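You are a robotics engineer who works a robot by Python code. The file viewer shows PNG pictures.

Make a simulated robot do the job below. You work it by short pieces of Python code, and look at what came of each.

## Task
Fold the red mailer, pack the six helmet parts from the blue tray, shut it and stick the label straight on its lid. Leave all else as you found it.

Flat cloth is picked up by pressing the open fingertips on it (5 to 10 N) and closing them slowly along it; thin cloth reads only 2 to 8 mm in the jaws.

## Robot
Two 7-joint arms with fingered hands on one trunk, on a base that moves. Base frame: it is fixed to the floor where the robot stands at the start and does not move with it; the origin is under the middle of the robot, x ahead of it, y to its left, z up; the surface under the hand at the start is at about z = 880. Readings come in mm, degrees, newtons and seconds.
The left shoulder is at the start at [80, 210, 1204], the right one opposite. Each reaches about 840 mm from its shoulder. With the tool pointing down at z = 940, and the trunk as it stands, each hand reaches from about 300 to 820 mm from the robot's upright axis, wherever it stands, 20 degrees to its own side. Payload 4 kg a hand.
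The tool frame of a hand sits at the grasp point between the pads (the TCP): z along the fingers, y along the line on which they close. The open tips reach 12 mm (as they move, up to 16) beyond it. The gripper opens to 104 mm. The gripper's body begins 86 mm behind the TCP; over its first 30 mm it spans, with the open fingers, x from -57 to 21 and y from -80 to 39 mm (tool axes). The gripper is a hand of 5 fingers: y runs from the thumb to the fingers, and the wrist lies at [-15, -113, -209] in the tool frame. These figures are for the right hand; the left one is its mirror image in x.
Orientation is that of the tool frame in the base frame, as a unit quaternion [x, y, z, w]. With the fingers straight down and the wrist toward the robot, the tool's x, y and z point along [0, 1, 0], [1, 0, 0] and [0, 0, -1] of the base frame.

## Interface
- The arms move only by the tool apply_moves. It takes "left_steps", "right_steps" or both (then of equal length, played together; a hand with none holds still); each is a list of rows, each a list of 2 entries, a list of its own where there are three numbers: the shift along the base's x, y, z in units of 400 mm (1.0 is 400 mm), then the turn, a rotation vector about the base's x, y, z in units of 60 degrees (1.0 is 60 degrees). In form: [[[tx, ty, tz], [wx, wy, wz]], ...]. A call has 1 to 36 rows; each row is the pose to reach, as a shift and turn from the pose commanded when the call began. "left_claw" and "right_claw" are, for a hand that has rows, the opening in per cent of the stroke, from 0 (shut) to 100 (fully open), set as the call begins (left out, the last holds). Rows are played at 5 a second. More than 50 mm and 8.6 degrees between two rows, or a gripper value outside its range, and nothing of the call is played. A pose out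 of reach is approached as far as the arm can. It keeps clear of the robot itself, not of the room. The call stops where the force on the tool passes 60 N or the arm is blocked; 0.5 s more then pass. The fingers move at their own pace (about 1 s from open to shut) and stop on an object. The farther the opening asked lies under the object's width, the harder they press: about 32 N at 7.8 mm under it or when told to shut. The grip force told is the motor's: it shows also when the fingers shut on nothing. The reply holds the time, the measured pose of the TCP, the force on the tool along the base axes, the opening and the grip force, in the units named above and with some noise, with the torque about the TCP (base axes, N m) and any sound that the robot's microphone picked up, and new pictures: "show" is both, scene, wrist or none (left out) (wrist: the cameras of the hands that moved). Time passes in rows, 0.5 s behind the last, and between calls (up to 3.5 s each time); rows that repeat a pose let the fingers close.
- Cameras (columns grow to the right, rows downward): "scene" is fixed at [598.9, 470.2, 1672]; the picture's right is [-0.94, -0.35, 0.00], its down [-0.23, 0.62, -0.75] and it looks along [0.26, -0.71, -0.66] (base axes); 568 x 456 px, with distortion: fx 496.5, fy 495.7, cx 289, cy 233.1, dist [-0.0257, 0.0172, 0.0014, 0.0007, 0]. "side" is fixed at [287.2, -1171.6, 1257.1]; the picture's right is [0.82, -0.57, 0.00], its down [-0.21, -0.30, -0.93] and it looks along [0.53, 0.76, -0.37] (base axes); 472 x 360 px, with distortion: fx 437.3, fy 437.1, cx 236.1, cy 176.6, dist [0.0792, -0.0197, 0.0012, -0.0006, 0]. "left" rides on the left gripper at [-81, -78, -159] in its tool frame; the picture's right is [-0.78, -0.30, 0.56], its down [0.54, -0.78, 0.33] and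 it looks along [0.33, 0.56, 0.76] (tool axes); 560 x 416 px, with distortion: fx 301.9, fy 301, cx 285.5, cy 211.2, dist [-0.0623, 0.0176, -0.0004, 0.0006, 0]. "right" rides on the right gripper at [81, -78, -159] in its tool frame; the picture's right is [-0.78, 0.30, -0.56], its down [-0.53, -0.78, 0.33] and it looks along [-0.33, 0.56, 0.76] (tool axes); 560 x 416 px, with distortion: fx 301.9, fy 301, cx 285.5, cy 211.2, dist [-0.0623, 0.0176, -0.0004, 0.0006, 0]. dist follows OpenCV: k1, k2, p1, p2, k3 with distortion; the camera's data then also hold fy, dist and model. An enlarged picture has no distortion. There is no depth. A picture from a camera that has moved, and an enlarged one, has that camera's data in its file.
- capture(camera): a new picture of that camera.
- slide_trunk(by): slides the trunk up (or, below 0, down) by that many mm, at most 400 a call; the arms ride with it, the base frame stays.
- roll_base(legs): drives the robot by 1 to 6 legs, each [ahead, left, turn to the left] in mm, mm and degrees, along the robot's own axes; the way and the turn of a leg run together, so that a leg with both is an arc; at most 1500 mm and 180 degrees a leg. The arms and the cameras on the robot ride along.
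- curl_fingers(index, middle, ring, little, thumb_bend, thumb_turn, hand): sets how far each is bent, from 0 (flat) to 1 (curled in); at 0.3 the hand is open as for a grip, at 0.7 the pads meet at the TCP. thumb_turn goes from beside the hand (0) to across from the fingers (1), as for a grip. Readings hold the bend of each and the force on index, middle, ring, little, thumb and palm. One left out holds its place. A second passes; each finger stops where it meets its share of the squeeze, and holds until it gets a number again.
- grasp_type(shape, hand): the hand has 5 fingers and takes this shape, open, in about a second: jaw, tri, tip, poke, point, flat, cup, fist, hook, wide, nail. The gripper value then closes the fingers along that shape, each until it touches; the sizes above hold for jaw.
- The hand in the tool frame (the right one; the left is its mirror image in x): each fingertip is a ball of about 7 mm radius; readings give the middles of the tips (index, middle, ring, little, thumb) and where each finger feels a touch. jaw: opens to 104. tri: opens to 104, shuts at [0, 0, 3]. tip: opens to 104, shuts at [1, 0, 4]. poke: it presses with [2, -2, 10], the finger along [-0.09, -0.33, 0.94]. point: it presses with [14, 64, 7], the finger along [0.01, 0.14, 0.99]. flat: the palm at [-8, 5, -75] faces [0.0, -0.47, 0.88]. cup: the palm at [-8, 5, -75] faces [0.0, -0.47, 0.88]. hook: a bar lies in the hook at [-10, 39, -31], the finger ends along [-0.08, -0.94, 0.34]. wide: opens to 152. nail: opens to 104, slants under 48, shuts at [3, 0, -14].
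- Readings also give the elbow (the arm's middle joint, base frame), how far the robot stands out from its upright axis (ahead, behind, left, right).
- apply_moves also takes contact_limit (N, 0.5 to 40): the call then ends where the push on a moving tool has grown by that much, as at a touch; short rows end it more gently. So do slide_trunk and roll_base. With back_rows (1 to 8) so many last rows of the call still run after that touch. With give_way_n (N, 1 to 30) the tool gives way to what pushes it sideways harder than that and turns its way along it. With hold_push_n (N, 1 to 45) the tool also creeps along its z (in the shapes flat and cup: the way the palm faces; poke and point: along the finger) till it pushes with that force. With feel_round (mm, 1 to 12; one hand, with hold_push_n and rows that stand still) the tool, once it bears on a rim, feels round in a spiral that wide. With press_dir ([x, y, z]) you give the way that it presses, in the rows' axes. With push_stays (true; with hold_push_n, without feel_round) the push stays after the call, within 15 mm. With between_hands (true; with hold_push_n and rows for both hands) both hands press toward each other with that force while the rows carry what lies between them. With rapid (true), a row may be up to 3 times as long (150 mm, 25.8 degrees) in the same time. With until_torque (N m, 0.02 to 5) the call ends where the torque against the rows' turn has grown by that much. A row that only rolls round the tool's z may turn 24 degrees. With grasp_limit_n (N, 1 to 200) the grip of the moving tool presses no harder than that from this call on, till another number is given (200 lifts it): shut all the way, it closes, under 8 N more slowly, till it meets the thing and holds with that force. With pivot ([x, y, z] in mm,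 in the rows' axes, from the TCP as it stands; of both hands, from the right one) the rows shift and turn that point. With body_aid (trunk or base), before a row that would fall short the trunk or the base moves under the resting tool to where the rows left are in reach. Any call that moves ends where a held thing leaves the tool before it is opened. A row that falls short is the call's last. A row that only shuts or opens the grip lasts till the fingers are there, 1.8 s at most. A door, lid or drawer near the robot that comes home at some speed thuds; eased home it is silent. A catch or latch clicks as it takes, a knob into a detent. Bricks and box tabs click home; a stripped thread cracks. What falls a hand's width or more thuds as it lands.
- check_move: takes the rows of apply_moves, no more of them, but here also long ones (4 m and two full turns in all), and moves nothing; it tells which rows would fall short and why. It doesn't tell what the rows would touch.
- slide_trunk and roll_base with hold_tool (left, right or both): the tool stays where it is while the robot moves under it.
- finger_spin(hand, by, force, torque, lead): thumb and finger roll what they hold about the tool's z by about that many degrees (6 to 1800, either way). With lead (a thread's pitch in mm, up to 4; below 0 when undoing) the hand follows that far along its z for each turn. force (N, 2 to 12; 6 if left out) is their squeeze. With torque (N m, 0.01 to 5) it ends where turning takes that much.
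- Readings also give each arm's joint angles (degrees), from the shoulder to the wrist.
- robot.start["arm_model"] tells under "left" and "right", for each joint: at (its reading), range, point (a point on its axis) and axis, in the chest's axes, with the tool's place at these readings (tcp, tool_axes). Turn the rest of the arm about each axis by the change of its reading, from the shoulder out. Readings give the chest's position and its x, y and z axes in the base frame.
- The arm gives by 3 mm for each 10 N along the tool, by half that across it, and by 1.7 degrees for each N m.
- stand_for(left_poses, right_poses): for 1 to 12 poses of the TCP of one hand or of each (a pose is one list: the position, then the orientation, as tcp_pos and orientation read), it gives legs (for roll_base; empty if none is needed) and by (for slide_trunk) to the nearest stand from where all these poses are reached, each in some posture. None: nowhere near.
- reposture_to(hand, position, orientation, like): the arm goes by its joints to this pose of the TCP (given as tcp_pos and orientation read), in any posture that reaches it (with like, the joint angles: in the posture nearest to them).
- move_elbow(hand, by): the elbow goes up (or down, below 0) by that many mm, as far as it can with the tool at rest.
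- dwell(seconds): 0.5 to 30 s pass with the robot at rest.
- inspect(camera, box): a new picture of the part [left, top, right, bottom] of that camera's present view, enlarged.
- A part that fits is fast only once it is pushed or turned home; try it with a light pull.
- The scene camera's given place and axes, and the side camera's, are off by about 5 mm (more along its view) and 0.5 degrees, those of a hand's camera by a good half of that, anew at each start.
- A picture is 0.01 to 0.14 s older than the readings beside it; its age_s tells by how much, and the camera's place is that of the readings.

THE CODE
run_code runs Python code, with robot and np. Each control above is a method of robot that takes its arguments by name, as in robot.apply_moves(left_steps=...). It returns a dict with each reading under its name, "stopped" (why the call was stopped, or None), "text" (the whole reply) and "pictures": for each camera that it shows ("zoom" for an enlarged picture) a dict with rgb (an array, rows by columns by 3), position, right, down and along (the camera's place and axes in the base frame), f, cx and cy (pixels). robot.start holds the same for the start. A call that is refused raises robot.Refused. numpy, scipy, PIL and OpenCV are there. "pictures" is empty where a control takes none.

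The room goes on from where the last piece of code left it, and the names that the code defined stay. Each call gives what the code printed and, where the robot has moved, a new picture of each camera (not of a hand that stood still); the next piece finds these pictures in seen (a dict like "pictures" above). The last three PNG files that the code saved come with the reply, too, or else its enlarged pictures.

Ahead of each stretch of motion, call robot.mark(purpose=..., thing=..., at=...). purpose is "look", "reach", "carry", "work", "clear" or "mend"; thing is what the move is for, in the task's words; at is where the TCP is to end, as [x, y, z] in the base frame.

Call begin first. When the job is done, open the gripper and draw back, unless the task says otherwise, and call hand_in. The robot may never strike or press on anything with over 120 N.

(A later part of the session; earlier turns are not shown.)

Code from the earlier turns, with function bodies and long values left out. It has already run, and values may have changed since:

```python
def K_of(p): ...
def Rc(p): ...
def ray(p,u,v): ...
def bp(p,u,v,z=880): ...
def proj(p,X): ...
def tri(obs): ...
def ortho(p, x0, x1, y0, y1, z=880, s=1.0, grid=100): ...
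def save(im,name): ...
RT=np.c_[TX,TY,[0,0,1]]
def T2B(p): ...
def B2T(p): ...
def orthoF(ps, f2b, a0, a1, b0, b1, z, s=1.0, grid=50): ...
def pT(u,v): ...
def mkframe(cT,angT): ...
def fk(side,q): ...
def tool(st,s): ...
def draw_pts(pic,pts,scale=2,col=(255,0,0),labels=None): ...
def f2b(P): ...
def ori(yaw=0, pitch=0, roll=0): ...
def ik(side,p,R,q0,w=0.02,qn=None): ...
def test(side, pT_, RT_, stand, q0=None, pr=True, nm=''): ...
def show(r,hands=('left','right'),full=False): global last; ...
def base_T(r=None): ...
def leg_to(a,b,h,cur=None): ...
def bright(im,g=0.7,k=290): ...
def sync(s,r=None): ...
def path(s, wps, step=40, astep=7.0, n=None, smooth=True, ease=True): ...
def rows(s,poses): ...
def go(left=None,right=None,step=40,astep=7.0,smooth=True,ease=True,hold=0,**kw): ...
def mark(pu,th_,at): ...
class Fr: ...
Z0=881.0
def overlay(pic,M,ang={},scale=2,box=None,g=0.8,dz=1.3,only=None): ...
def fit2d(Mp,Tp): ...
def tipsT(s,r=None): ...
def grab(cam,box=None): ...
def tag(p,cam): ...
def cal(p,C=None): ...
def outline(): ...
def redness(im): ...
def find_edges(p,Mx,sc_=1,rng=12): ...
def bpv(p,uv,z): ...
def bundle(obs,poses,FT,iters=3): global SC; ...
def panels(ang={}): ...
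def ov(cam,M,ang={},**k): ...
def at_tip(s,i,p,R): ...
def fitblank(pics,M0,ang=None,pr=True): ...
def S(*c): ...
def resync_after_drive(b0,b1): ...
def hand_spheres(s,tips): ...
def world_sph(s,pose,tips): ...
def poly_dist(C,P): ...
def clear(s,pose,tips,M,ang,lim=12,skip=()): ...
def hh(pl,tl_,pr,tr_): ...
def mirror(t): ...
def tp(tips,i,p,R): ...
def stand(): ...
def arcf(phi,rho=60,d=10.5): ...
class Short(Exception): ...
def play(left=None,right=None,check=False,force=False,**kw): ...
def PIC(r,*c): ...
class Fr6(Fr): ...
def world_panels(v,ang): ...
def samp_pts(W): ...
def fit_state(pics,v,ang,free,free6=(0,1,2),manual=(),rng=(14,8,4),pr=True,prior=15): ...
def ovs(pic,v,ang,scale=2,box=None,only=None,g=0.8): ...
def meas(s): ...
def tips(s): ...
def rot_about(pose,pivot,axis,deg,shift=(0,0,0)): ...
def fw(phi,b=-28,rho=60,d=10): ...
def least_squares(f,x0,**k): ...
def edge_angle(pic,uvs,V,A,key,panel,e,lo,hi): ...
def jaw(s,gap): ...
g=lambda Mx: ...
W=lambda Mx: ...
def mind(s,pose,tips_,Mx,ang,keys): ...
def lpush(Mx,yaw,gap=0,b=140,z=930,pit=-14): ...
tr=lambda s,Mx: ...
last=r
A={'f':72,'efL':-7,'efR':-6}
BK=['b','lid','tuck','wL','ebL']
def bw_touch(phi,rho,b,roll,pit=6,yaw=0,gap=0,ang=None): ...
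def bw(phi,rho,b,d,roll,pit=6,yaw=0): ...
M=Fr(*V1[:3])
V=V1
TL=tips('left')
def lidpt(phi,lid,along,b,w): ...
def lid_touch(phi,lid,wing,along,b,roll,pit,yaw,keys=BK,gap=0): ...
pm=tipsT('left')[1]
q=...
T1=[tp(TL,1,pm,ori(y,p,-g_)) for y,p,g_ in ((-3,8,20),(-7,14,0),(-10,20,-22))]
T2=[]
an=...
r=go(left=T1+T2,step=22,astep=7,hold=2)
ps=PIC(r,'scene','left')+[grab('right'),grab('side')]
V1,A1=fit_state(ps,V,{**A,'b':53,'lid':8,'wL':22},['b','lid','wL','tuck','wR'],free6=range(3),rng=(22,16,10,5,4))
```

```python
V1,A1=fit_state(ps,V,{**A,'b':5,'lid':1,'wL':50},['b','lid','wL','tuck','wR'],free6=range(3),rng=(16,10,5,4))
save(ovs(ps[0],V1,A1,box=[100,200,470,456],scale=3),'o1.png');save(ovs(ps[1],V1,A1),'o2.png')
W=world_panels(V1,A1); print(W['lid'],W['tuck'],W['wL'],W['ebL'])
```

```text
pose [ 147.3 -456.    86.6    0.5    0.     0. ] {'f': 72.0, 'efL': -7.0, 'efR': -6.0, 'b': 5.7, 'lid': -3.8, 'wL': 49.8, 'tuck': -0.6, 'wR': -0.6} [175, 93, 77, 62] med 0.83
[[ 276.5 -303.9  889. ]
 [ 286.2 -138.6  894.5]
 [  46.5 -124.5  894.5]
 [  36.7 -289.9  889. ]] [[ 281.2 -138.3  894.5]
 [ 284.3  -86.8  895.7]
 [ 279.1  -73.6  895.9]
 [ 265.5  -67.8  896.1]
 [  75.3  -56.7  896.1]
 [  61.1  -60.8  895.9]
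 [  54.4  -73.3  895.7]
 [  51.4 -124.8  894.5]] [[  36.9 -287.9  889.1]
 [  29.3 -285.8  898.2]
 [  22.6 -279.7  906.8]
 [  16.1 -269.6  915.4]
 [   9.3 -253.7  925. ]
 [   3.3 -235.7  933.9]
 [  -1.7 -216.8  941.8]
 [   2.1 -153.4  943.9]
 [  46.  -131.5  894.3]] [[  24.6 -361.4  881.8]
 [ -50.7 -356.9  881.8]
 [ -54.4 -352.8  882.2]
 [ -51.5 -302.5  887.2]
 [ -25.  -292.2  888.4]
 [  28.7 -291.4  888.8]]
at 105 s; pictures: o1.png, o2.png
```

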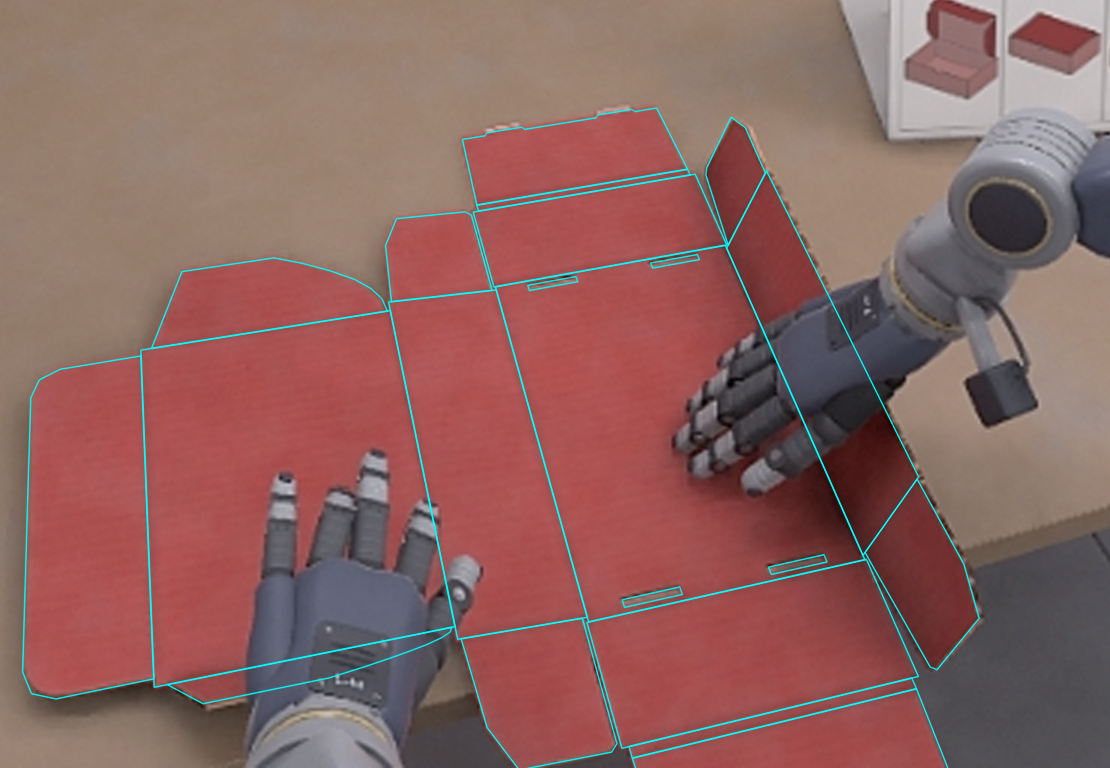

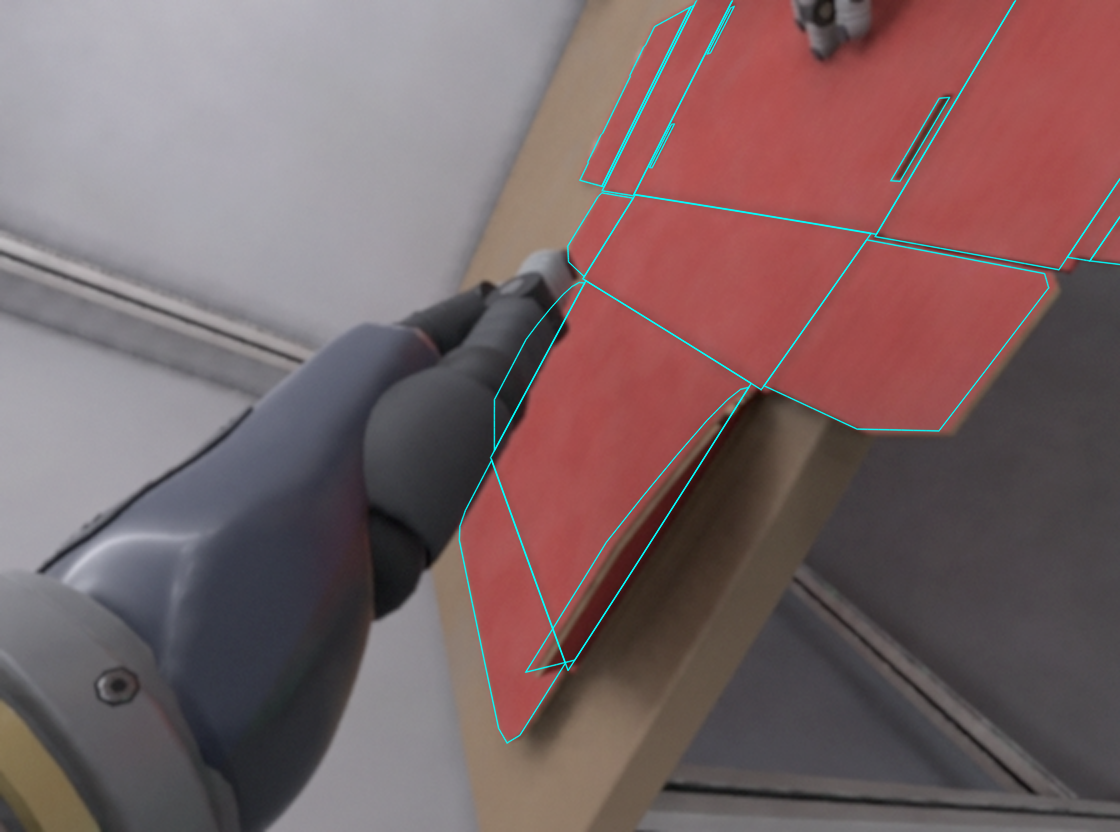

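```python
M=Fr(*V1[:3]); V=V1
mark('mend','red mailer lid',lidpt(6,-4,105,100,-8))
r=robot.grasp_type(shape='flat',hand='left'); last=r; TL=tips('left'); print(TL)
A0={**A,'b':5.7,'lid':-3.8,'wL':47}
R_in=ori(-5,22,3)
ent=[tp(TL,1,M(255,182,985),ori(-14,18,12)),tp(TL,1,M(262,186,935),ori(-8,21,6)),tp(TL,1,M(265,165,897),R_in),tp(TL,1,M(265,135,890),R_in),tp(TL,1,M(265,112,890),R_in)]
for x in path('left',ent,step=20): print(M.inv(x[0]+x[1]@TL[1]).round(),clear('left',x,TL,M,A0,lim=7))
q=last['left_joint angles']; T2=[]
for row in [(8,5,47,103,95,-6,22,-6),(18,9,47,100,88,-14,22,-8),(35,9,47,95,84,-14,20,-14),(55,8,47,90,82,0,14,-20),(75,8,47,85,82,18,6,-20),(95,7,47,72,84,36,0,-14),(110,5,47,40,88,44,-4,-8),(120,2,47,0,90,44,-7,-4)]:
    x,m,w,an=lid_touch(*row); T2.append(x); q,e,ea,P=test('left',*x,stand(),q0=q,pr=False)
    print(row[0],m[1:],'w %.0f'%w,'idx b %.0f'%M.inv(x[0]+x[1]@TL[0])[1],clear('left',x,TL,M,an,lim=6),clear('right',meas('right'),tips('right'),M,an,lim=12,skip=('base','f'))[:-1],'ik',round(e),q.round())
go(left=ent+T2[:4],check=True,step=30,astep=7)
```

```text
[[-11.9  95.8 -24.2]
 [ 10.1 106.5 -19.2]
 [ 31.9  98.2 -24.1]
 [ 54.5  73.3 -33.5]
 [-40.1  57.4 -47.1]]
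[ 196.   98. 1011.] []
[ 203.  109. 1011.] []
[ 211.  120. 1010.] []
[ 219.  132. 1009.] []
[ 227.  145. 1006.] []
[ 237.  159. 1003.] []
[246. 172. 997.] []
[256. 182. 984.] []
[259. 184. 968.] []
[260. 185. 951.] []
[262. 186. 935.] []
[263. 182. 919.] []
[263. 174. 906.] []
[265. 163. 896.] []
[265. 150. 892.] ['table-idxT 4']
[265. 137. 890.] ['wL-midT 5', 'table-idxT 2']
[265. 124. 890.] ['lid-midT -4', 'lid-ringT 4', 'wL-midT -5', 'wL-ringT 1', 'wL-mid 3', 'table-idxT 2']
[265. 112. 890.] ['lid-ringT -8', 'lid-midT -7', 'lid-idxT -4', 'wL-ringT -8', 'wL-mid -6', 'wL-idxT -5', 'table-idxT 2']
8 ('wL', 'idx') w -17 idx b 108 ['lid-idx 0', 'lid-mid 1', 'lid-ring 4', 'wL-idx 0', 'wL-mid 1', 'wL-ring 4'] [] ik 0 [ 58.  -8. -23.  94.  45. -45. -67.]
18 ('wL', 'idx') w -20 idx b 101 ['lid-idx 0', 'lid-mid 3', 'lid-idxT 5', 'wL-idx 0', 'wL-mid 3'] [] ik 0 [ 56.  -8. -25. 100.  37. -45. -65.]
35 ('wL', 'idx') w -23 idx b 100 ['lid-idx 0', 'lid-idxT 4', 'wL-idx 0'] [] ik 0 [ 55.  -3. -26. 107.  34. -57. -58.]
55 ('lid', 'idxT') w -26 idx b 99 ['lid-idxT 0', 'lid-idx 0', 'wL-idx 1', 'wL-thT 4'] [] ik 0 [ 52.   9. -27. 110.  37. -78. -38.]
75 ('lid', 'idxT') w -26 idx b 98 ['lid-idxT 0', 'lid-idx 4', 'wL-thT 6'] [] ik 0 [ 45.  21. -27. 108.  45. -93. -13.]
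95 ('lid', 'idxT') w -18 idx b 97 ['lid-idxT 0'] [] ik 0 [ 39.  20. -27. 107.  52. -93.   5.]
110 ('lid', 'idxT') w -11 idx b 99 ['lid-idxT 0', 'lid-midT 2'] [] ik 0 [ 37.  13. -28. 105.  51. -86.   8.]
120 ('lid', 'midT') w -9 idx b 100 ['b-midT 0', 'lid-midT 0', 'lid-idxT 1'] [] ik 0 [ 37.   9. -28. 102.  49. -82.   5.]
19 rows: every row is in reach
at 106 s; pictures: scene, left, side
```

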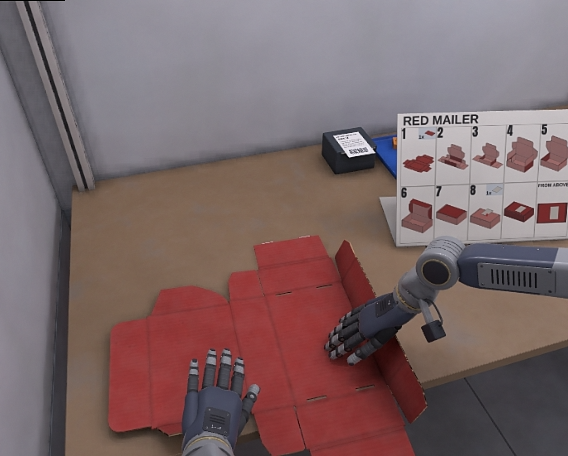

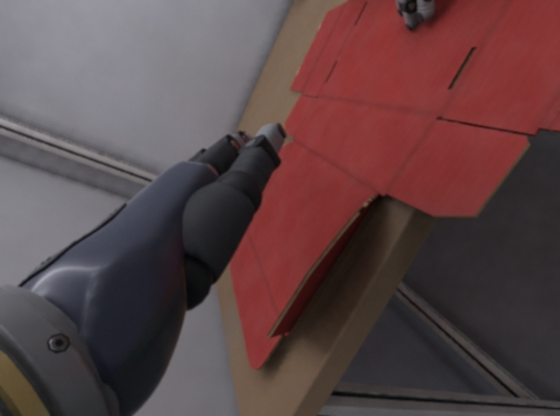

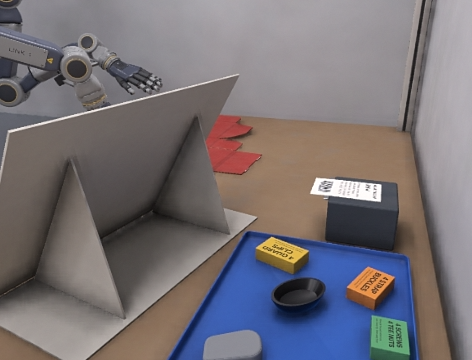

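```python
R_in=ori(-5,22,0)
ent=[tp(TL,1,M(255,182,985),ori(-14,18,12)),tp(TL,1,M(264,186,935),ori(-8,21,5)),tp(TL,1,M(268,165,896),R_in),tp(TL,1,M(268,140,889.5),R_in)]
r=go(left=ent,step=26); print(M.inv(tipsT('left'))[:3])
r=go(left=[tp(TL,1,M(268,115,889.5),R_in),tp(TL,1,M(266,92,891),R_in)],step=10,hold=1); show(r,['right']); print(M.inv(tipsT('left'))[:3],r.get('left_touch'))
```

```text
t 108.5 stopped None {}
  left T [ -69.3 -182.3  832.5] yaw,pitch,roll [-5.1 21.8  0.1] F [ 0.2  0.3 -0.3] gap 0.1 grip 0.0 ff [0.1, 0.1, 0.0, 0.0, 0.1, 0.0] elbow [-450. -373.  998.] q [ 65. -14. -18.  97.  52. -55. -74.]
[[246.2 152.6 890.5]
 [267.8 140.2 889.9]
 [289.9 149.1 891.4]]
t 110.3 stopped None {}
  left T [ -21.5 -186.   834.5] yaw,pitch,roll [-5.  21.9  0.2] F [ 0.3 -0.3  0.3] gap 0.1 grip 0.1 ff [0.2, 0.4, 0.0, 0.1, 0.1, 0.1] elbow [-442. -336.  989.] q [ 62.  -7. -24.  92.  48. -48. -65.]
t 110.3 stopped None {}
  right T [  66.7 -554.1  895.8] yaw,pitch,roll [ 67.7 -14.9  -0.7] F [ 1.1  1.6 16.5] gap 0.0 grip 0.1 ff [0.1, 16.8, 0.1, 0.2, 0.0, 0.1] elbow [-134. -821. 1230.] q [  17.   78. -106.   59.   99.  -50.  -30.]
[[245.5 104.  892.5]
 [267.5  91.1 893.3]
 [288.9 101.3 893.6]] [None, [9.0, 88.8, -48.1], None, None, None]
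at 110 s; pictures: scene, left, side
```

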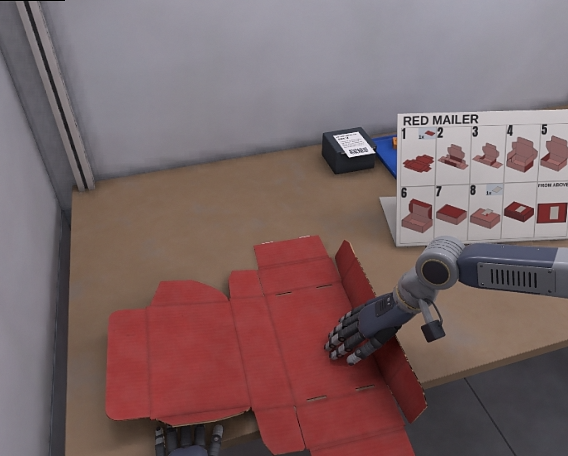

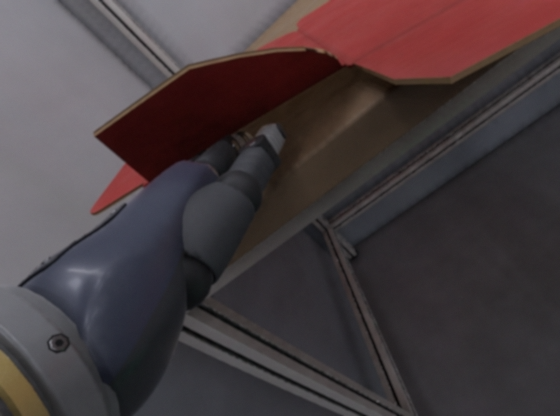

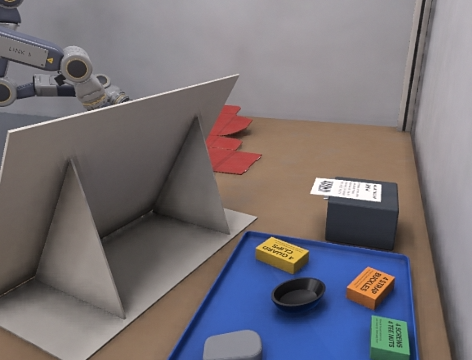

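```python
T2=[lid_touch(*row)[0] for row in [(10,6,47,103,88,-6,22,-6),(20,9,47,100,82,-14,22,-8),(35,9,47,95,78,-14,20,-14),(55,8,47,90,78,0,14,-20),(75,8,47,82,80,18,6,-20),(95,7,47,65,84,36,0,-14)]]
mark('work','red mailer back wall',T2[-1][0])
r=go(left=T2,step=20,astep=6,hold=2); show(r,['right']); print(r.get('left_touch'),np.array(r['left_mean force'])@RT)
ps=PIC(r,'scene','left')+[grab('right'),grab('side')]
V1,A1=fit_state(ps,V,{**A,'b':92,'lid':9,'wL':46},['b','lid','wL','tuck','wR'],free6=range(3),rng=(22,16,10,5,4))
save(ovs(ps[0],V1,A1,box=[150,120,500,456],scale=2.5),'o1.png');save(ovs(ps[1],V1,A1),'o2.png')
```

```text
t 115.0 stopped None {}
  left T [ -39.  -362.5 1014.5] yaw,pitch,roll [-13.7   0.  -35.9] F [-0.3  0.9  0.5] gap 0.1 grip 0.0 ff [1.5, 0.0, 0.0, 0.0, 0.1, 0.0] elbow [-354. -228.  996.] q [ 44.  19. -32. 108.  52. -91.   5.]
t 115.0 stopped None {}
  right T [  66.4 -553.8  896. ] yaw,pitch,roll [ 67.8 -15.   -0.6] F [ 0.8  0.2 17.6] gap 0.0 grip 0.1 ff [0.1, 17.4, 0.0, 0.0, 0.1, 0.0] elbow [-135. -822. 1228.] q [  17.   78. -106.   59.   99.  -50.  -30.]
[[-15.6, 98.4, -20.9], None, None, None, None] [-0.1  1.2  1. ]
pose [ 146.5 -454.    86.6    0.5    0.     0. ] {'f': 72.0, 'efL': -7.0, 'efR': -6.0, 'b': 92.0, 'lid': 10.0, 'wL': 47.3, 'tuck': -1.7, 'wR': 0.3} [164, 141, 63, 97] med 0.96
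at 115 s; pictures: scene, left, side, o1.png, o2.png
```

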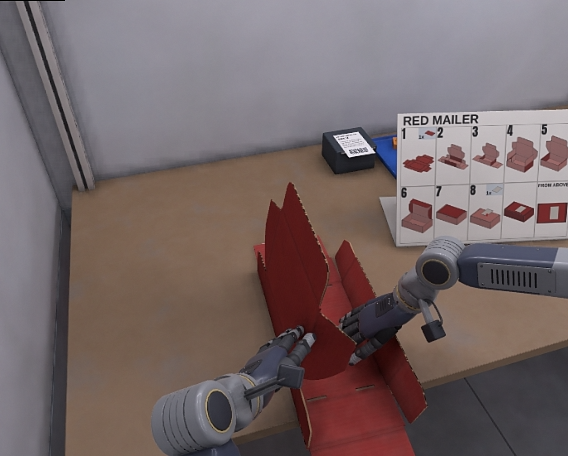

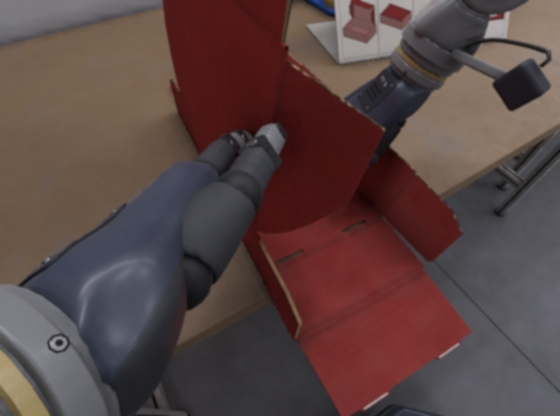

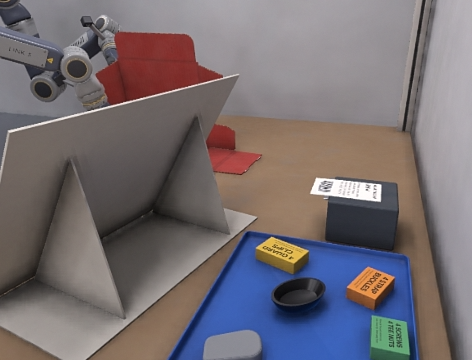

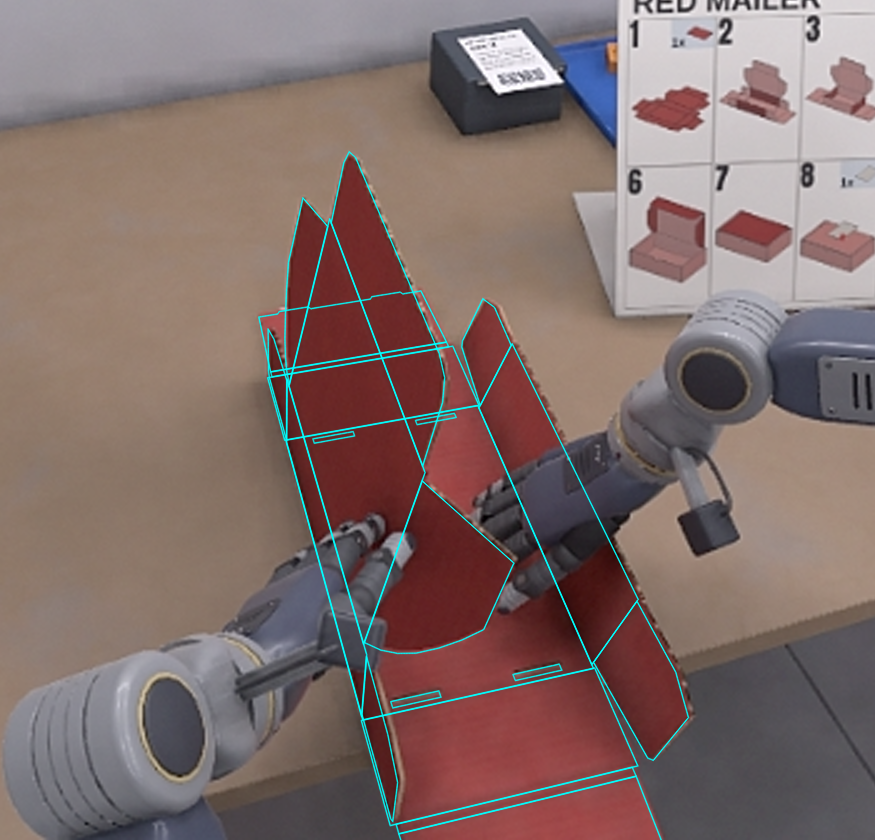

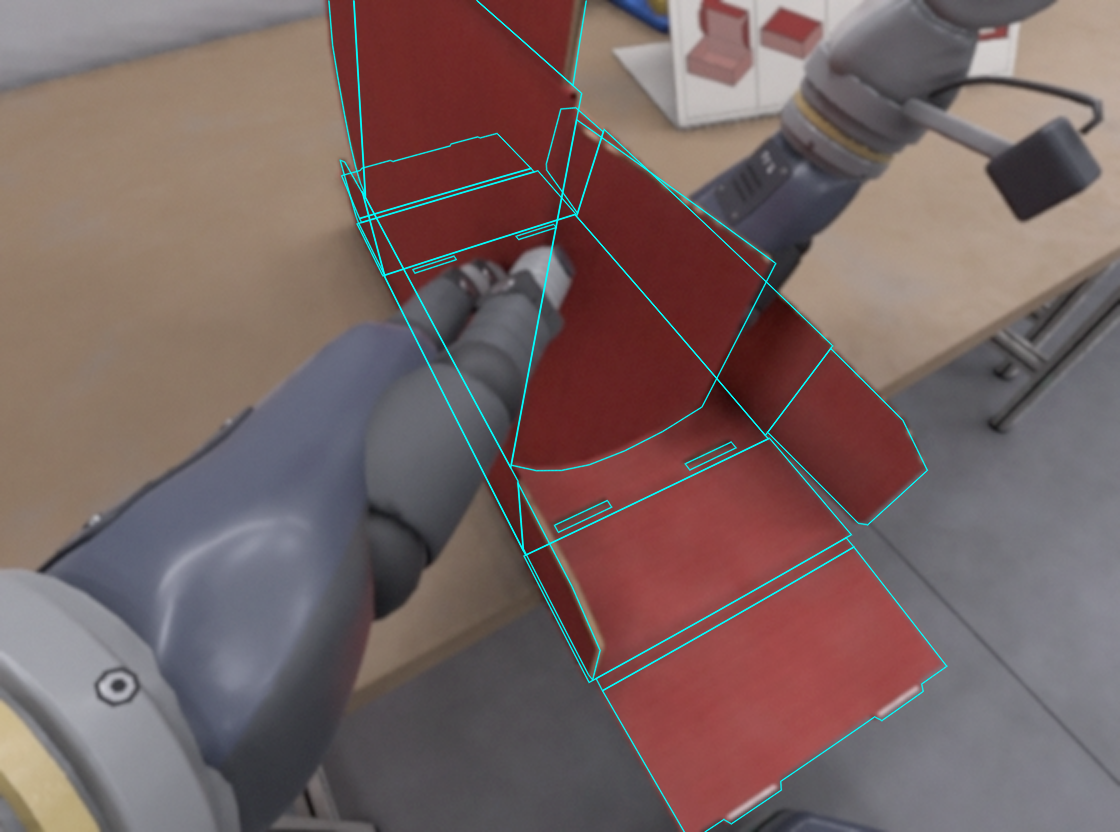

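```python
M=Fr(*V1[:3]); V=V1
def wall_touch(phi,rho,b,roll,pit,yaw,lid=0,gap=0):
    d=50; an={**A,'b':phi,'lid':lid,'wL':47}; f=np.radians(phi)
    for _ in range(20):
        x=tp(TL,1,M(84.3+rho*np.cos(f)+d*np.sin(f),b,Z0+rho*np.sin(f)-d*np.cos(f)),ori(yaw,pit,-roll)); m=mind('left',x,TL,M,an,BK); d-=0.7*(m[0]-gap)
    return x,m,d,an
T3=[];q=last['left_joint angles']
for row in [(100,105,84,44,-3,-10,6),(108,72,82,50,-6,-6,2),(118,60,80,50,-8,-4,0),(130,58,80,44,-10,-3,0),(143,58,80,34,-10,-3,-8)]:
    x,m,d,an=wall_touch(*row); T3.append(x); q,e,ea,P=test('left',*x,stand(),q0=q,pr=False)
    print(row[0],m[1:],'d %.0f'%d,clear('left',x,TL,M,an,lim=6),clear('right',meas('right'),tips('right'),M,an,lim=14,skip=('base','f'))[:-1],hh(x,TL,meas('right'),tips('right')),'ik',round(e),q.round())
```

```text
100 ('lid', 'idxT') d 11 ['lid-idxT 0', 'lid-midT 5'] [] midT/thT 106 ik 0 [ 44.  15. -31. 101.  56. -87.   3.]
108 ('lid', 'idxT') d 11 ['b-midT 1', 'lid-idxT 0', 'lid-midT 2'] [] idxT/thT 88 ik 0 [ 44.  12. -30.  95.  59. -84.   0.]
118 ('b', 'midT') d 9 ['b-midT 0', 'b-idxT 4', 'lid-idxT 2'] [] idxT/thT 75 ik 0 [ 43.  11. -31.  94.  57. -82.   1.]
130 ('b', 'midT') d 9 ['b-midT 0', 'b-idxT 5', 'lid-idxT 4'] ['tuck-wrist 2', 'tuck-flange 7'] idxT/thT 60 ik 0 [ 41.  12. -33.  96.  51. -81.   5.]
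143 ('b', 'midT') d 9 ['b-midT 0', 'lid-idxT 5'] ['lid-flange -1', 'lid-palm 11', 'tuck-flange -30', 'tuck-stalk -5', 'tuck-wrist -1'] idxT/thT 44 ik 0 [ 37.  12. -37. 100.  39. -80.  10.]
at 115 s; pictures: none, as the robot has not moved
```

```python
mark('work','red mailer back wall',T3[-1][0])
r=go(left=T3[:4],step=16,astep=6); print(r.get('left_touch'))
x=wall_touch(148,58,80,34,-10,-3,-14)[0]
r=go(left=[x],step=5,ease=False,contact_limit=11); show(r,['right']); print(r.get('left_touch'),M.inv(tipsT('left'))[:3])
ps=PIC(r,'scene','left')+[grab('right'),grab('side')]
V1,A1=fit_state(ps,V,{**A,'b':140,'lid':-12,'wL':47,'ebL':-8,'ebR':-8},['b','lid','wL','tuck','ebL'],free6=range(3),rng=(16,10,5,4))
save(ovs(ps[0],V1,A1,box=[150,120,500,456],scale=2.5),'o1.png');save(ovs(ps[1],V1,A1),'o2.png')
```

```text
t 117.1 stopped None {}
  left T [ -38.5 -398.7  938. ] yaw,pitch,roll [ -2.8  -9.7 -44. ] F [-0.5  1.5  1.9] gap 96.0 grip 0.1 ff [1.8, 0.8, 0.0, 0.0, 0.0, 0.0] elbow [-389. -263.  985.] q [ 41.  11. -32.  98.  50. -82.   5.]
[[-13.2, 95.9, -18.9], [9.2, 110.0, -16.1], None, None, None]
t 118.6 stopped None {}
  left T [ -38.7 -408.9  927.5] yaw,pitch,roll [ -2.6  -8.7 -33.8] F [-1.3  5.2  5.2] gap 96.0 grip 0.1 ff [1.8, 5.6, 0.0, 0.1, 0.0, 0.0] elbow [-388. -261.  984.] q [ 37.  10. -36. 102.  37. -80.  10.]
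t 118.6 stopped None {}
  right T [  66.  -553.9  896.1] yaw,pitch,roll [ 67.8 -15.   -0.8] F [ 0.7 -1.8 17.6] gap 0.0 grip 0.0 ff [0.1, 16.8, 0.0, 0.0, 0.1, 0.0] elbow [-135. -822. 1228.] q [  17.   78. -106.   59.   99.  -50.  -30.]
[[-13.3, 96.7, -18.8], [10.0, 107.7, -15.7], None, None, None] [[ 31.3  89.  941.5]
 [ 46.7  78.9 924.5]
 [ 66.9  87.3 917.3]]
pose [ 146.9 -454.7   86.7    0.5    0.     0. ] {'f': 72.0, 'efL': -7.0, 'efR': -6.0, 'b': 141.4, 'lid': -15.5, 'wL': 49.4, 'ebL': -6.2, 'ebR': -8.0, 'tuck': 3.7} [132, 96, 43, 67] med 0.76
at 119 s; pictures: scene, left, side, o1.png, o2.png
```

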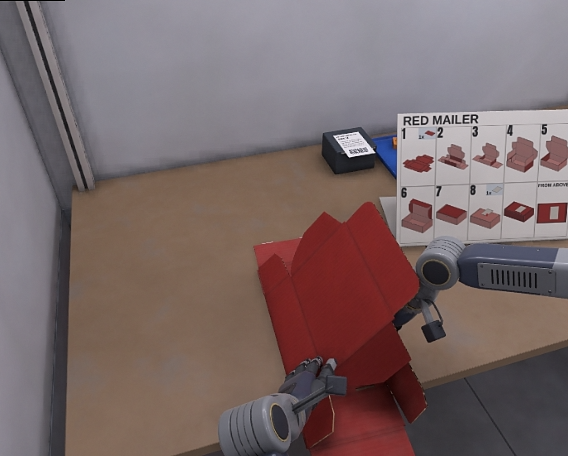

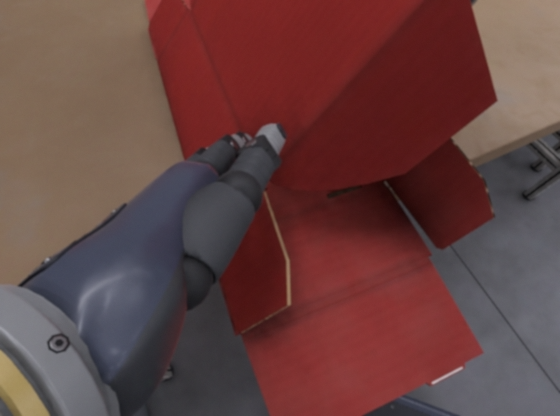

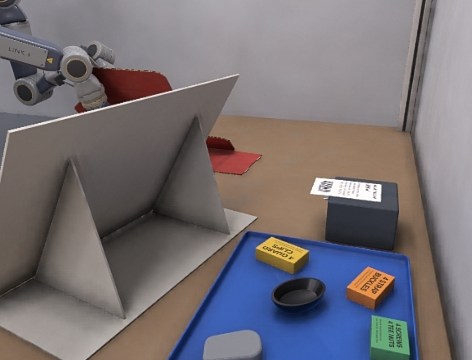

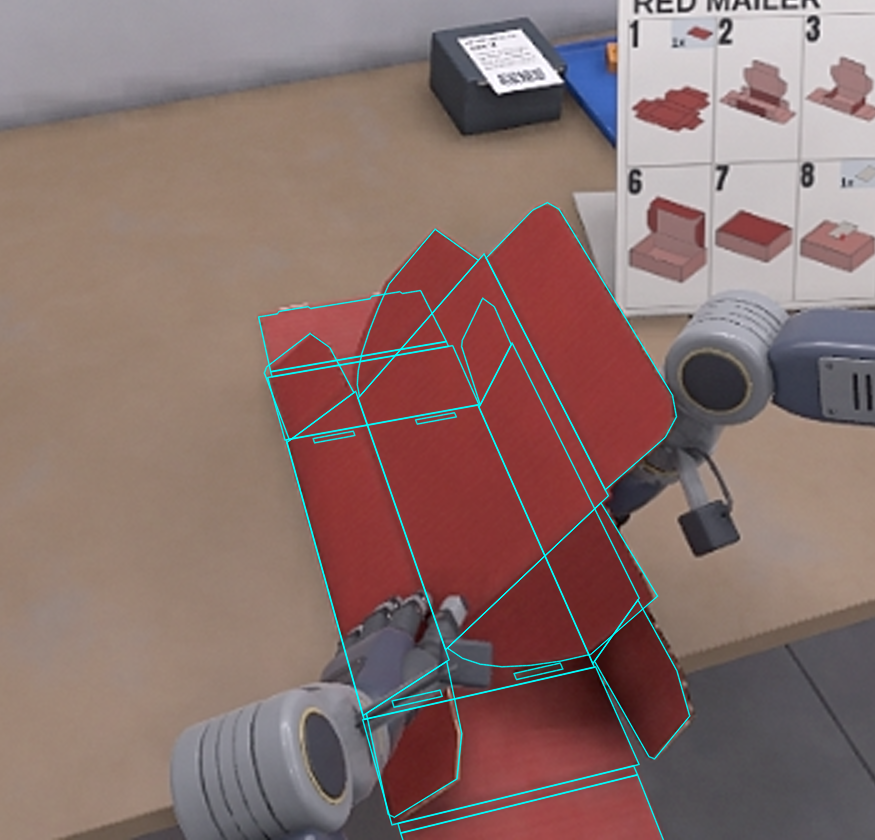

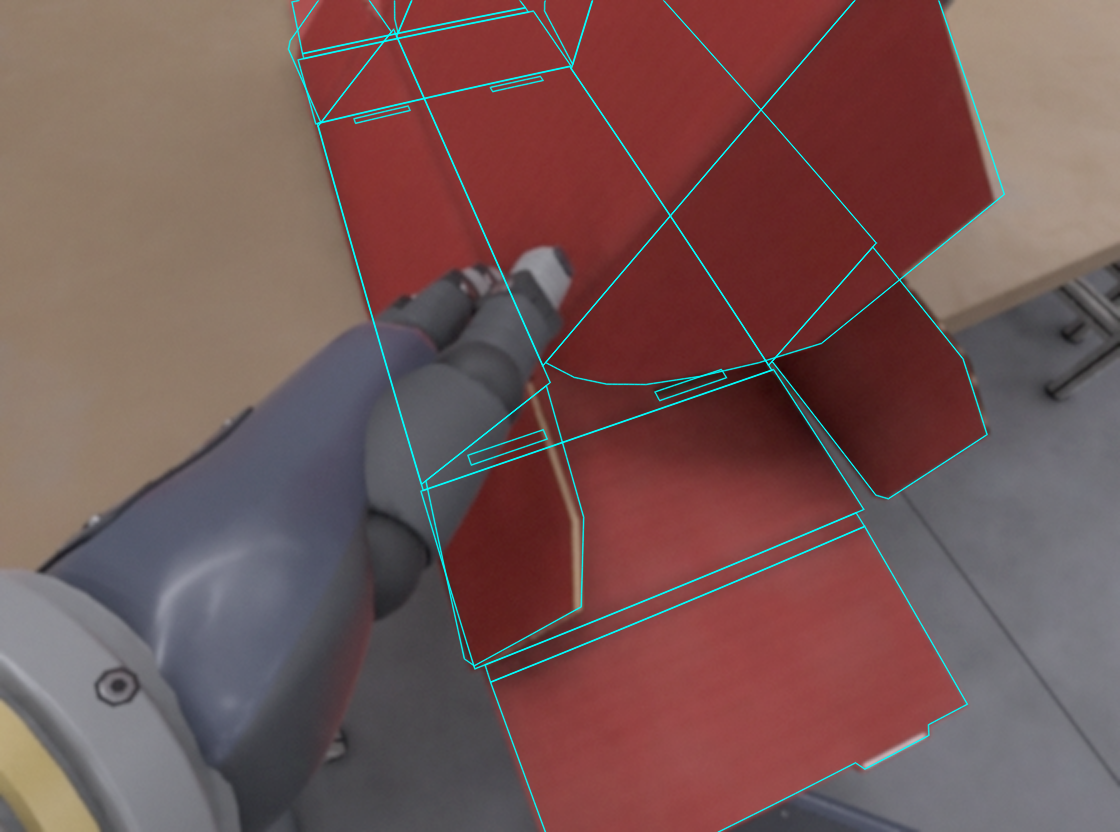

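```python
M=Fr(*V1[:3]); V=V1
x=wall_touch(163,58,80,26,-10,-3,-28)[0]
r=go(left=[x],step=5,ease=False,contact_limit=10); print(r.get('left_touch'),M.inv(tipsT('left'))[:3]); show(r,['right'])
ps=PIC(r,'scene','left')+[grab('side')]
V1,A1=fit_state(ps,V,{**A1,'b':150,'lid':-26},['b','lid','wL','tuck','ebL'],free6=range(3),rng=(12,8,5,4))
```

```text
t 120.1 stopped stopped in row 4 (left hand): the force on the tool changed by as much as was asked; the commanded pose now lies on the row's line, as far along as the tool got {}
  left T [ -34.8 -413.   923.7] yaw,pitch,roll [ -1.9  -5.5 -26.6] F [-1.8  4.9  5.1] gap 96.0 grip 0.1 ff [3.5, 4.2, 0.1, 0.0, 0.1, 0.0] elbow [-395. -268.  982.] q [ 34.   8. -39. 106.  26. -77.  14.]
[[-13.6, 95.4, -19.5], [9.3, 104.8, -13.2], None, None, None] [[ 30.3  86.6 941.7]
 [ 47.5  79.  924.9]
 [ 68.8  84.6 922.5]]
t 120.1 stopped stopped in row 4 (left hand): the force on the tool changed by as much as was asked; the commanded pose now lies on the row's line, as far along as the tool got {}
  right T [  66.5 -554.1  895.7] yaw,pitch,roll [ 67.7 -15.1  -0.7] F [ 1.3  1.5 15.2] gap 0.0 grip 0.1 ff [0.1, 16.5, 0.1, 0.0, 0.0, 0.1] elbow [-135. -822. 1228.] q [  17.   78. -106.   59.   99.  -50.  -30.]
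pose [ 146.8 -454.6   86.6    0.5    0.     0. ] {'f': 72.0, 'efL': -7.0, 'efR': -6.0, 'b': 141.1, 'lid': -14.2, 'wL': 49.1, 'ebL': -5.5, 'ebR': -8.0, 'tuck': 1.6} [122, 99, 67] med 0.73
at 120 s; pictures: scene, left, side
```

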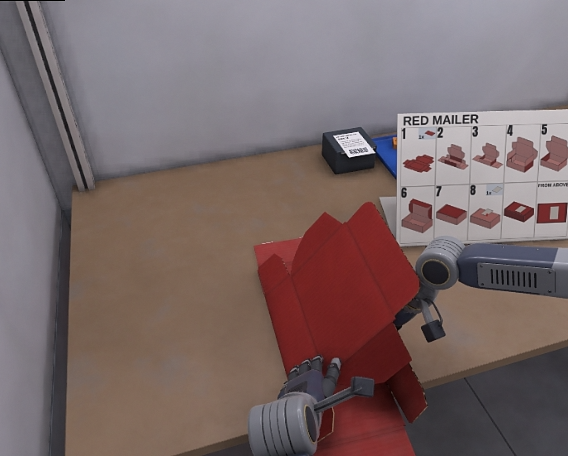

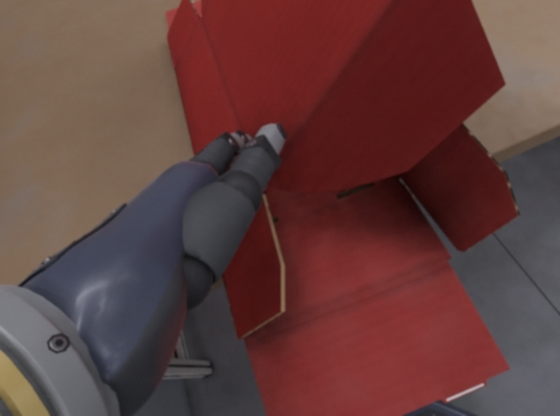

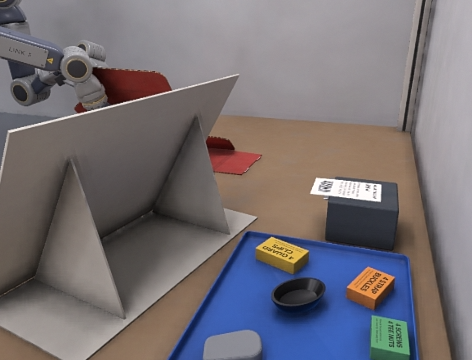

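```python
w=[wall_touch(130,58,80,36,-8,-3,0)[0],wall_touch(108,58,84,44,-6,-6,0)[0],wall_touch(88,58,100,40,-2,-12,0)[0],wall_touch(68,52,135,25,2,-20,-4)[0],wall_touch(60,46,180,15,2,-25,-4,gap=3)[0]]
for x in w[2:]: print(M.inv(x[0]+x[1]@TL[1]),clear('left',x,TL,M,{**A,'b':68,'lid':-5,'wL':47,'ebL':-4},lim=8))
mark('clear','red mailer back wall',w[-1][0])
r=go(left=w,step=22,astep=7,hold=1); print(r.get('left_touch'))
ps=PIC(r,'scene','left')+[grab('right'),grab('side')]
V1,A1=fit_state(ps,V,{**A,'b':68,'lid':-5,'wL':47,'ebL':-3,'ebR':-3},['b','lid','wL','tuck','ebL','ebR'],free6=range(3),rng=(22,16,10,5,4))
save(ovs(ps[0],V1,A1,box=[150,120,500,456],scale=2.5),'o1.png');save(ovs(ps[1],V1,A1),'o2.png')
```

```text
[107.6 100.  938.2] ['b-midT -9', 'b-mid -5', 'b-idx 5', 'lid-mid -4', 'lid-idx 3', 'lid-midT 5', 'ebL-mid 3', 'ebL-idx 7', 'wL-idx -9', 'wL-thT -6', 'wL-mid -2']
[129. 135. 919.] ['ebL-idxT -2', 'ebL-idx 1']
[133.1 180.  906. ] ['ebL-idxT 5', 'ebL-idx 6']
t 123.6 stopped None {}
  left T [-129.3 -282.9  885.3] yaw,pitch,roll [-25.7   0.5 -15.1] F [-0.4  0.2 -0.6] gap 96.0 grip 0.1 ff [0.0, 0.0, 0.0, 0.0, 0.0, 0.1] elbow [-442. -325.  986.] q [ 54.  -5. -22. 110.  37. -93. -47.]
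None
pose [ 147.2 -456.6   86.8    0.5    0.     0. ] {'f': 72.0, 'efL': -7.0, 'efR': -6.0, 'b': 63.0, 'lid': -0.3, 'wL': 50.3, 'ebL': -1.3, 'ebR': -1.0, 'tuck': -1.9} [164, 52, 63, 112] med 0.54
at 124 s; pictures: scene, left, side, o1.png, o2.png
```

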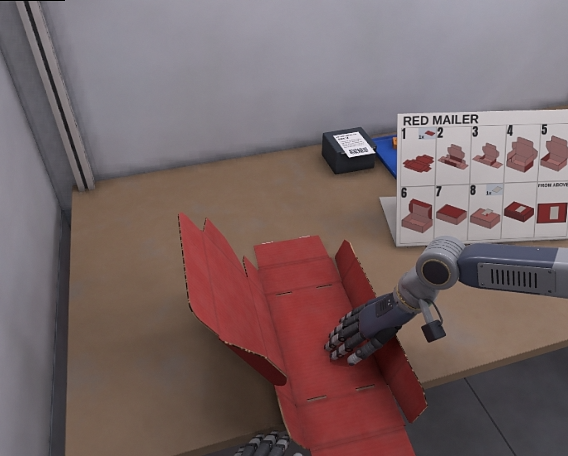

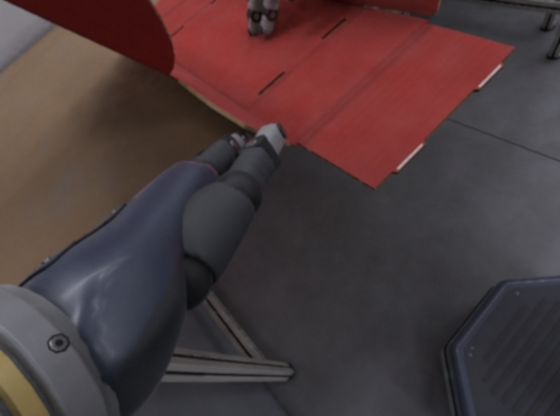

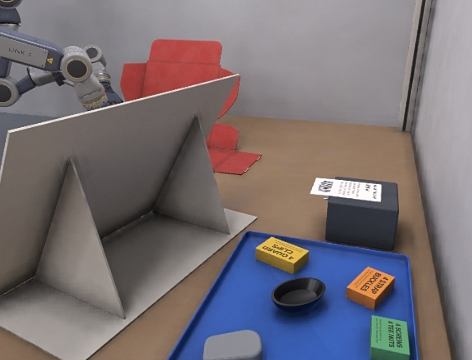

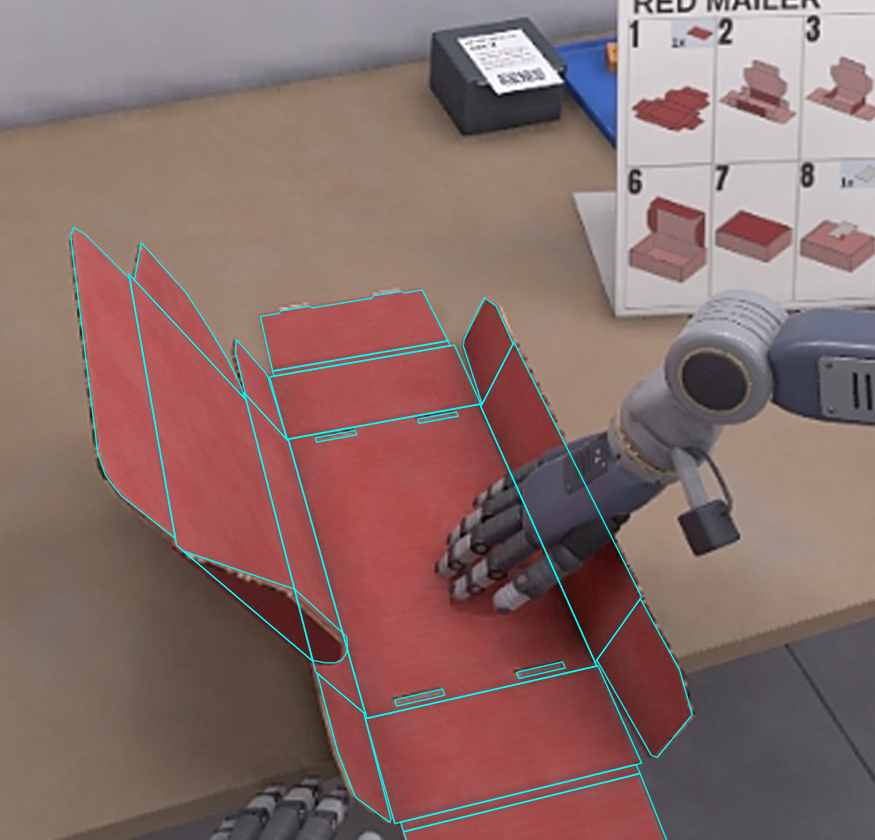

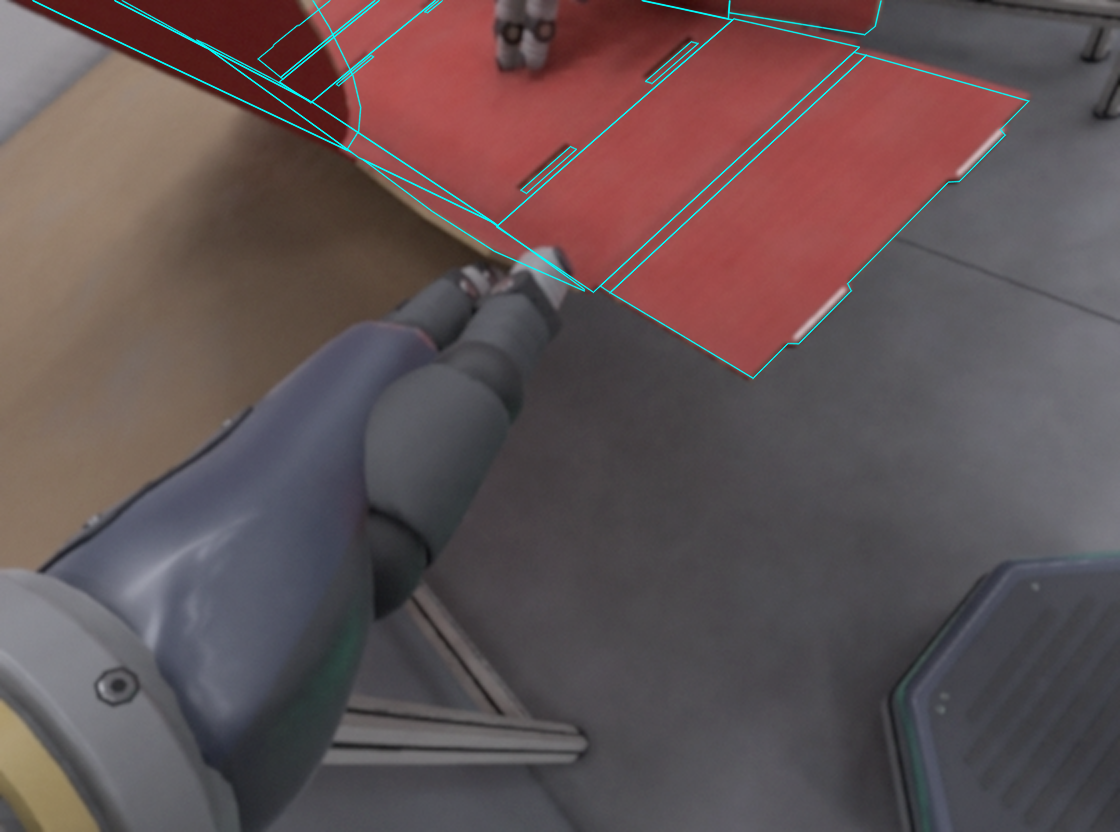

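```python
M=Fr(*V1[:3]); V=V1; A={'f':72,'efL':-7,'efR':-6,'b':63,'lid':0,'wL':49,'tuck':-1}
def ear_pt(wall,side,th_,eps,x,h,d):
    # wall: +1 back, -1 front; side: +1 left, -1 right
    t=np.radians(th_);e=np.radians(eps); er=np.array([wall*np.cos(t),0,np.sin(t)]); nin=np.array([-wall*np.sin(t),0,np.cos(t)]); eb=np.array([0,side,0.])
    return np.array([wall*84.3,side*128,Z0])+h*er+x*(np.cos(e)*eb+np.sin(e)*nin)+d*(-np.cos(e)*nin+np.sin(e)*eb)
def ear_touch(s,T_,wall,side,th_,eps,x,h,R,gap=0,fi=1):
    key=('eb' if wall>0 else 'ef')+('L' if side>0 else 'R'); an={**A,('b' if wall>0 else 'f'):th_,key:eps}; d=45
    for _ in range(20):
        p=tp(T_,fi,M(ear_pt(wall,side,th_,eps,x,h,d)),R); m=mind(s,p,T_,M,an,[key]); d-=0.7*(m[0]-gap)
    return p,m,d,an
TL=tips('left'); E1=[];q=last['left_joint angles']
for th_,eps,x,h,yaw,pit,rol in [(68,10,48,38,-28,4,15),(74,40,52,38,-26,6,8),(70,70,54,38,-14,6,0),(63,100,54,38,2,4,0),(57,122,54,38,14,2,0),(54,140,54,38,22,0,0)]:
    p,m,d,an=ear_touch('left',TL,1,1,th_,eps,x,h,ori(yaw,pit,-rol)); E1.append(p); q,e,ea,P=test('left',*p,stand(),q0=q,pr=False)
    print(eps,m[1:],'d %.0f'%d,M.inv(p[0]+p[1]@TL[1]).round(),clear('left',p,TL,M,an,lim=8),hh(p,TL,meas('right'),tips('right')),round(e),q.round())
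go(left=E1,check=True,step=20)
```

```text
10 ('ebL', 'idxT') d 22 [111. 179. 911.] ['ebL-idxT 0', 'ebL-idx 5'] idxT/thT 148 0 [ 53.  -7. -23. 110.  39. -91. -48.]
40 ('ebL', 'idxT') d 10 [ 70. 174. 925.] ['ebL-idxT 0', 'ebL-midT 1'] midT/thT 112 0 [ 49. -17. -28. 118.  28. -79. -46.]
70 ('ebL', 'midT') d 9 [ 53. 155. 933.] ['ebL-midT 0', 'ebL-idxT 7'] idxT/thT 84 0 [ 48. -26. -45. 121.  -0. -63. -27.]
100 ('ebL', 'midT') d 9 [ 53. 127. 940.] ['ebL-midT 0', 'ebL-ringT 7'] idxT/thT 59 0 [ 68. -35. -71. 116. -29. -60.  -6.]
122 ('ebL', 'midT') d 9 [ 63. 107. 940.] ['ebL-midT 0', 'ebL-ringT 5'] thT/thT 53 0 [ 81. -43. -83. 108. -48. -59.   7.]
140 ('ebL', 'midT') d 9 [ 73.  92. 936.] ['ebL-midT 0', 'ebL-ringT 3'] cam/cam 17 0 [ 89. -48. -88. 101. -58. -60.  16.]
14 rows: every row is in reach
at 124 s; pictures: scene, side
```

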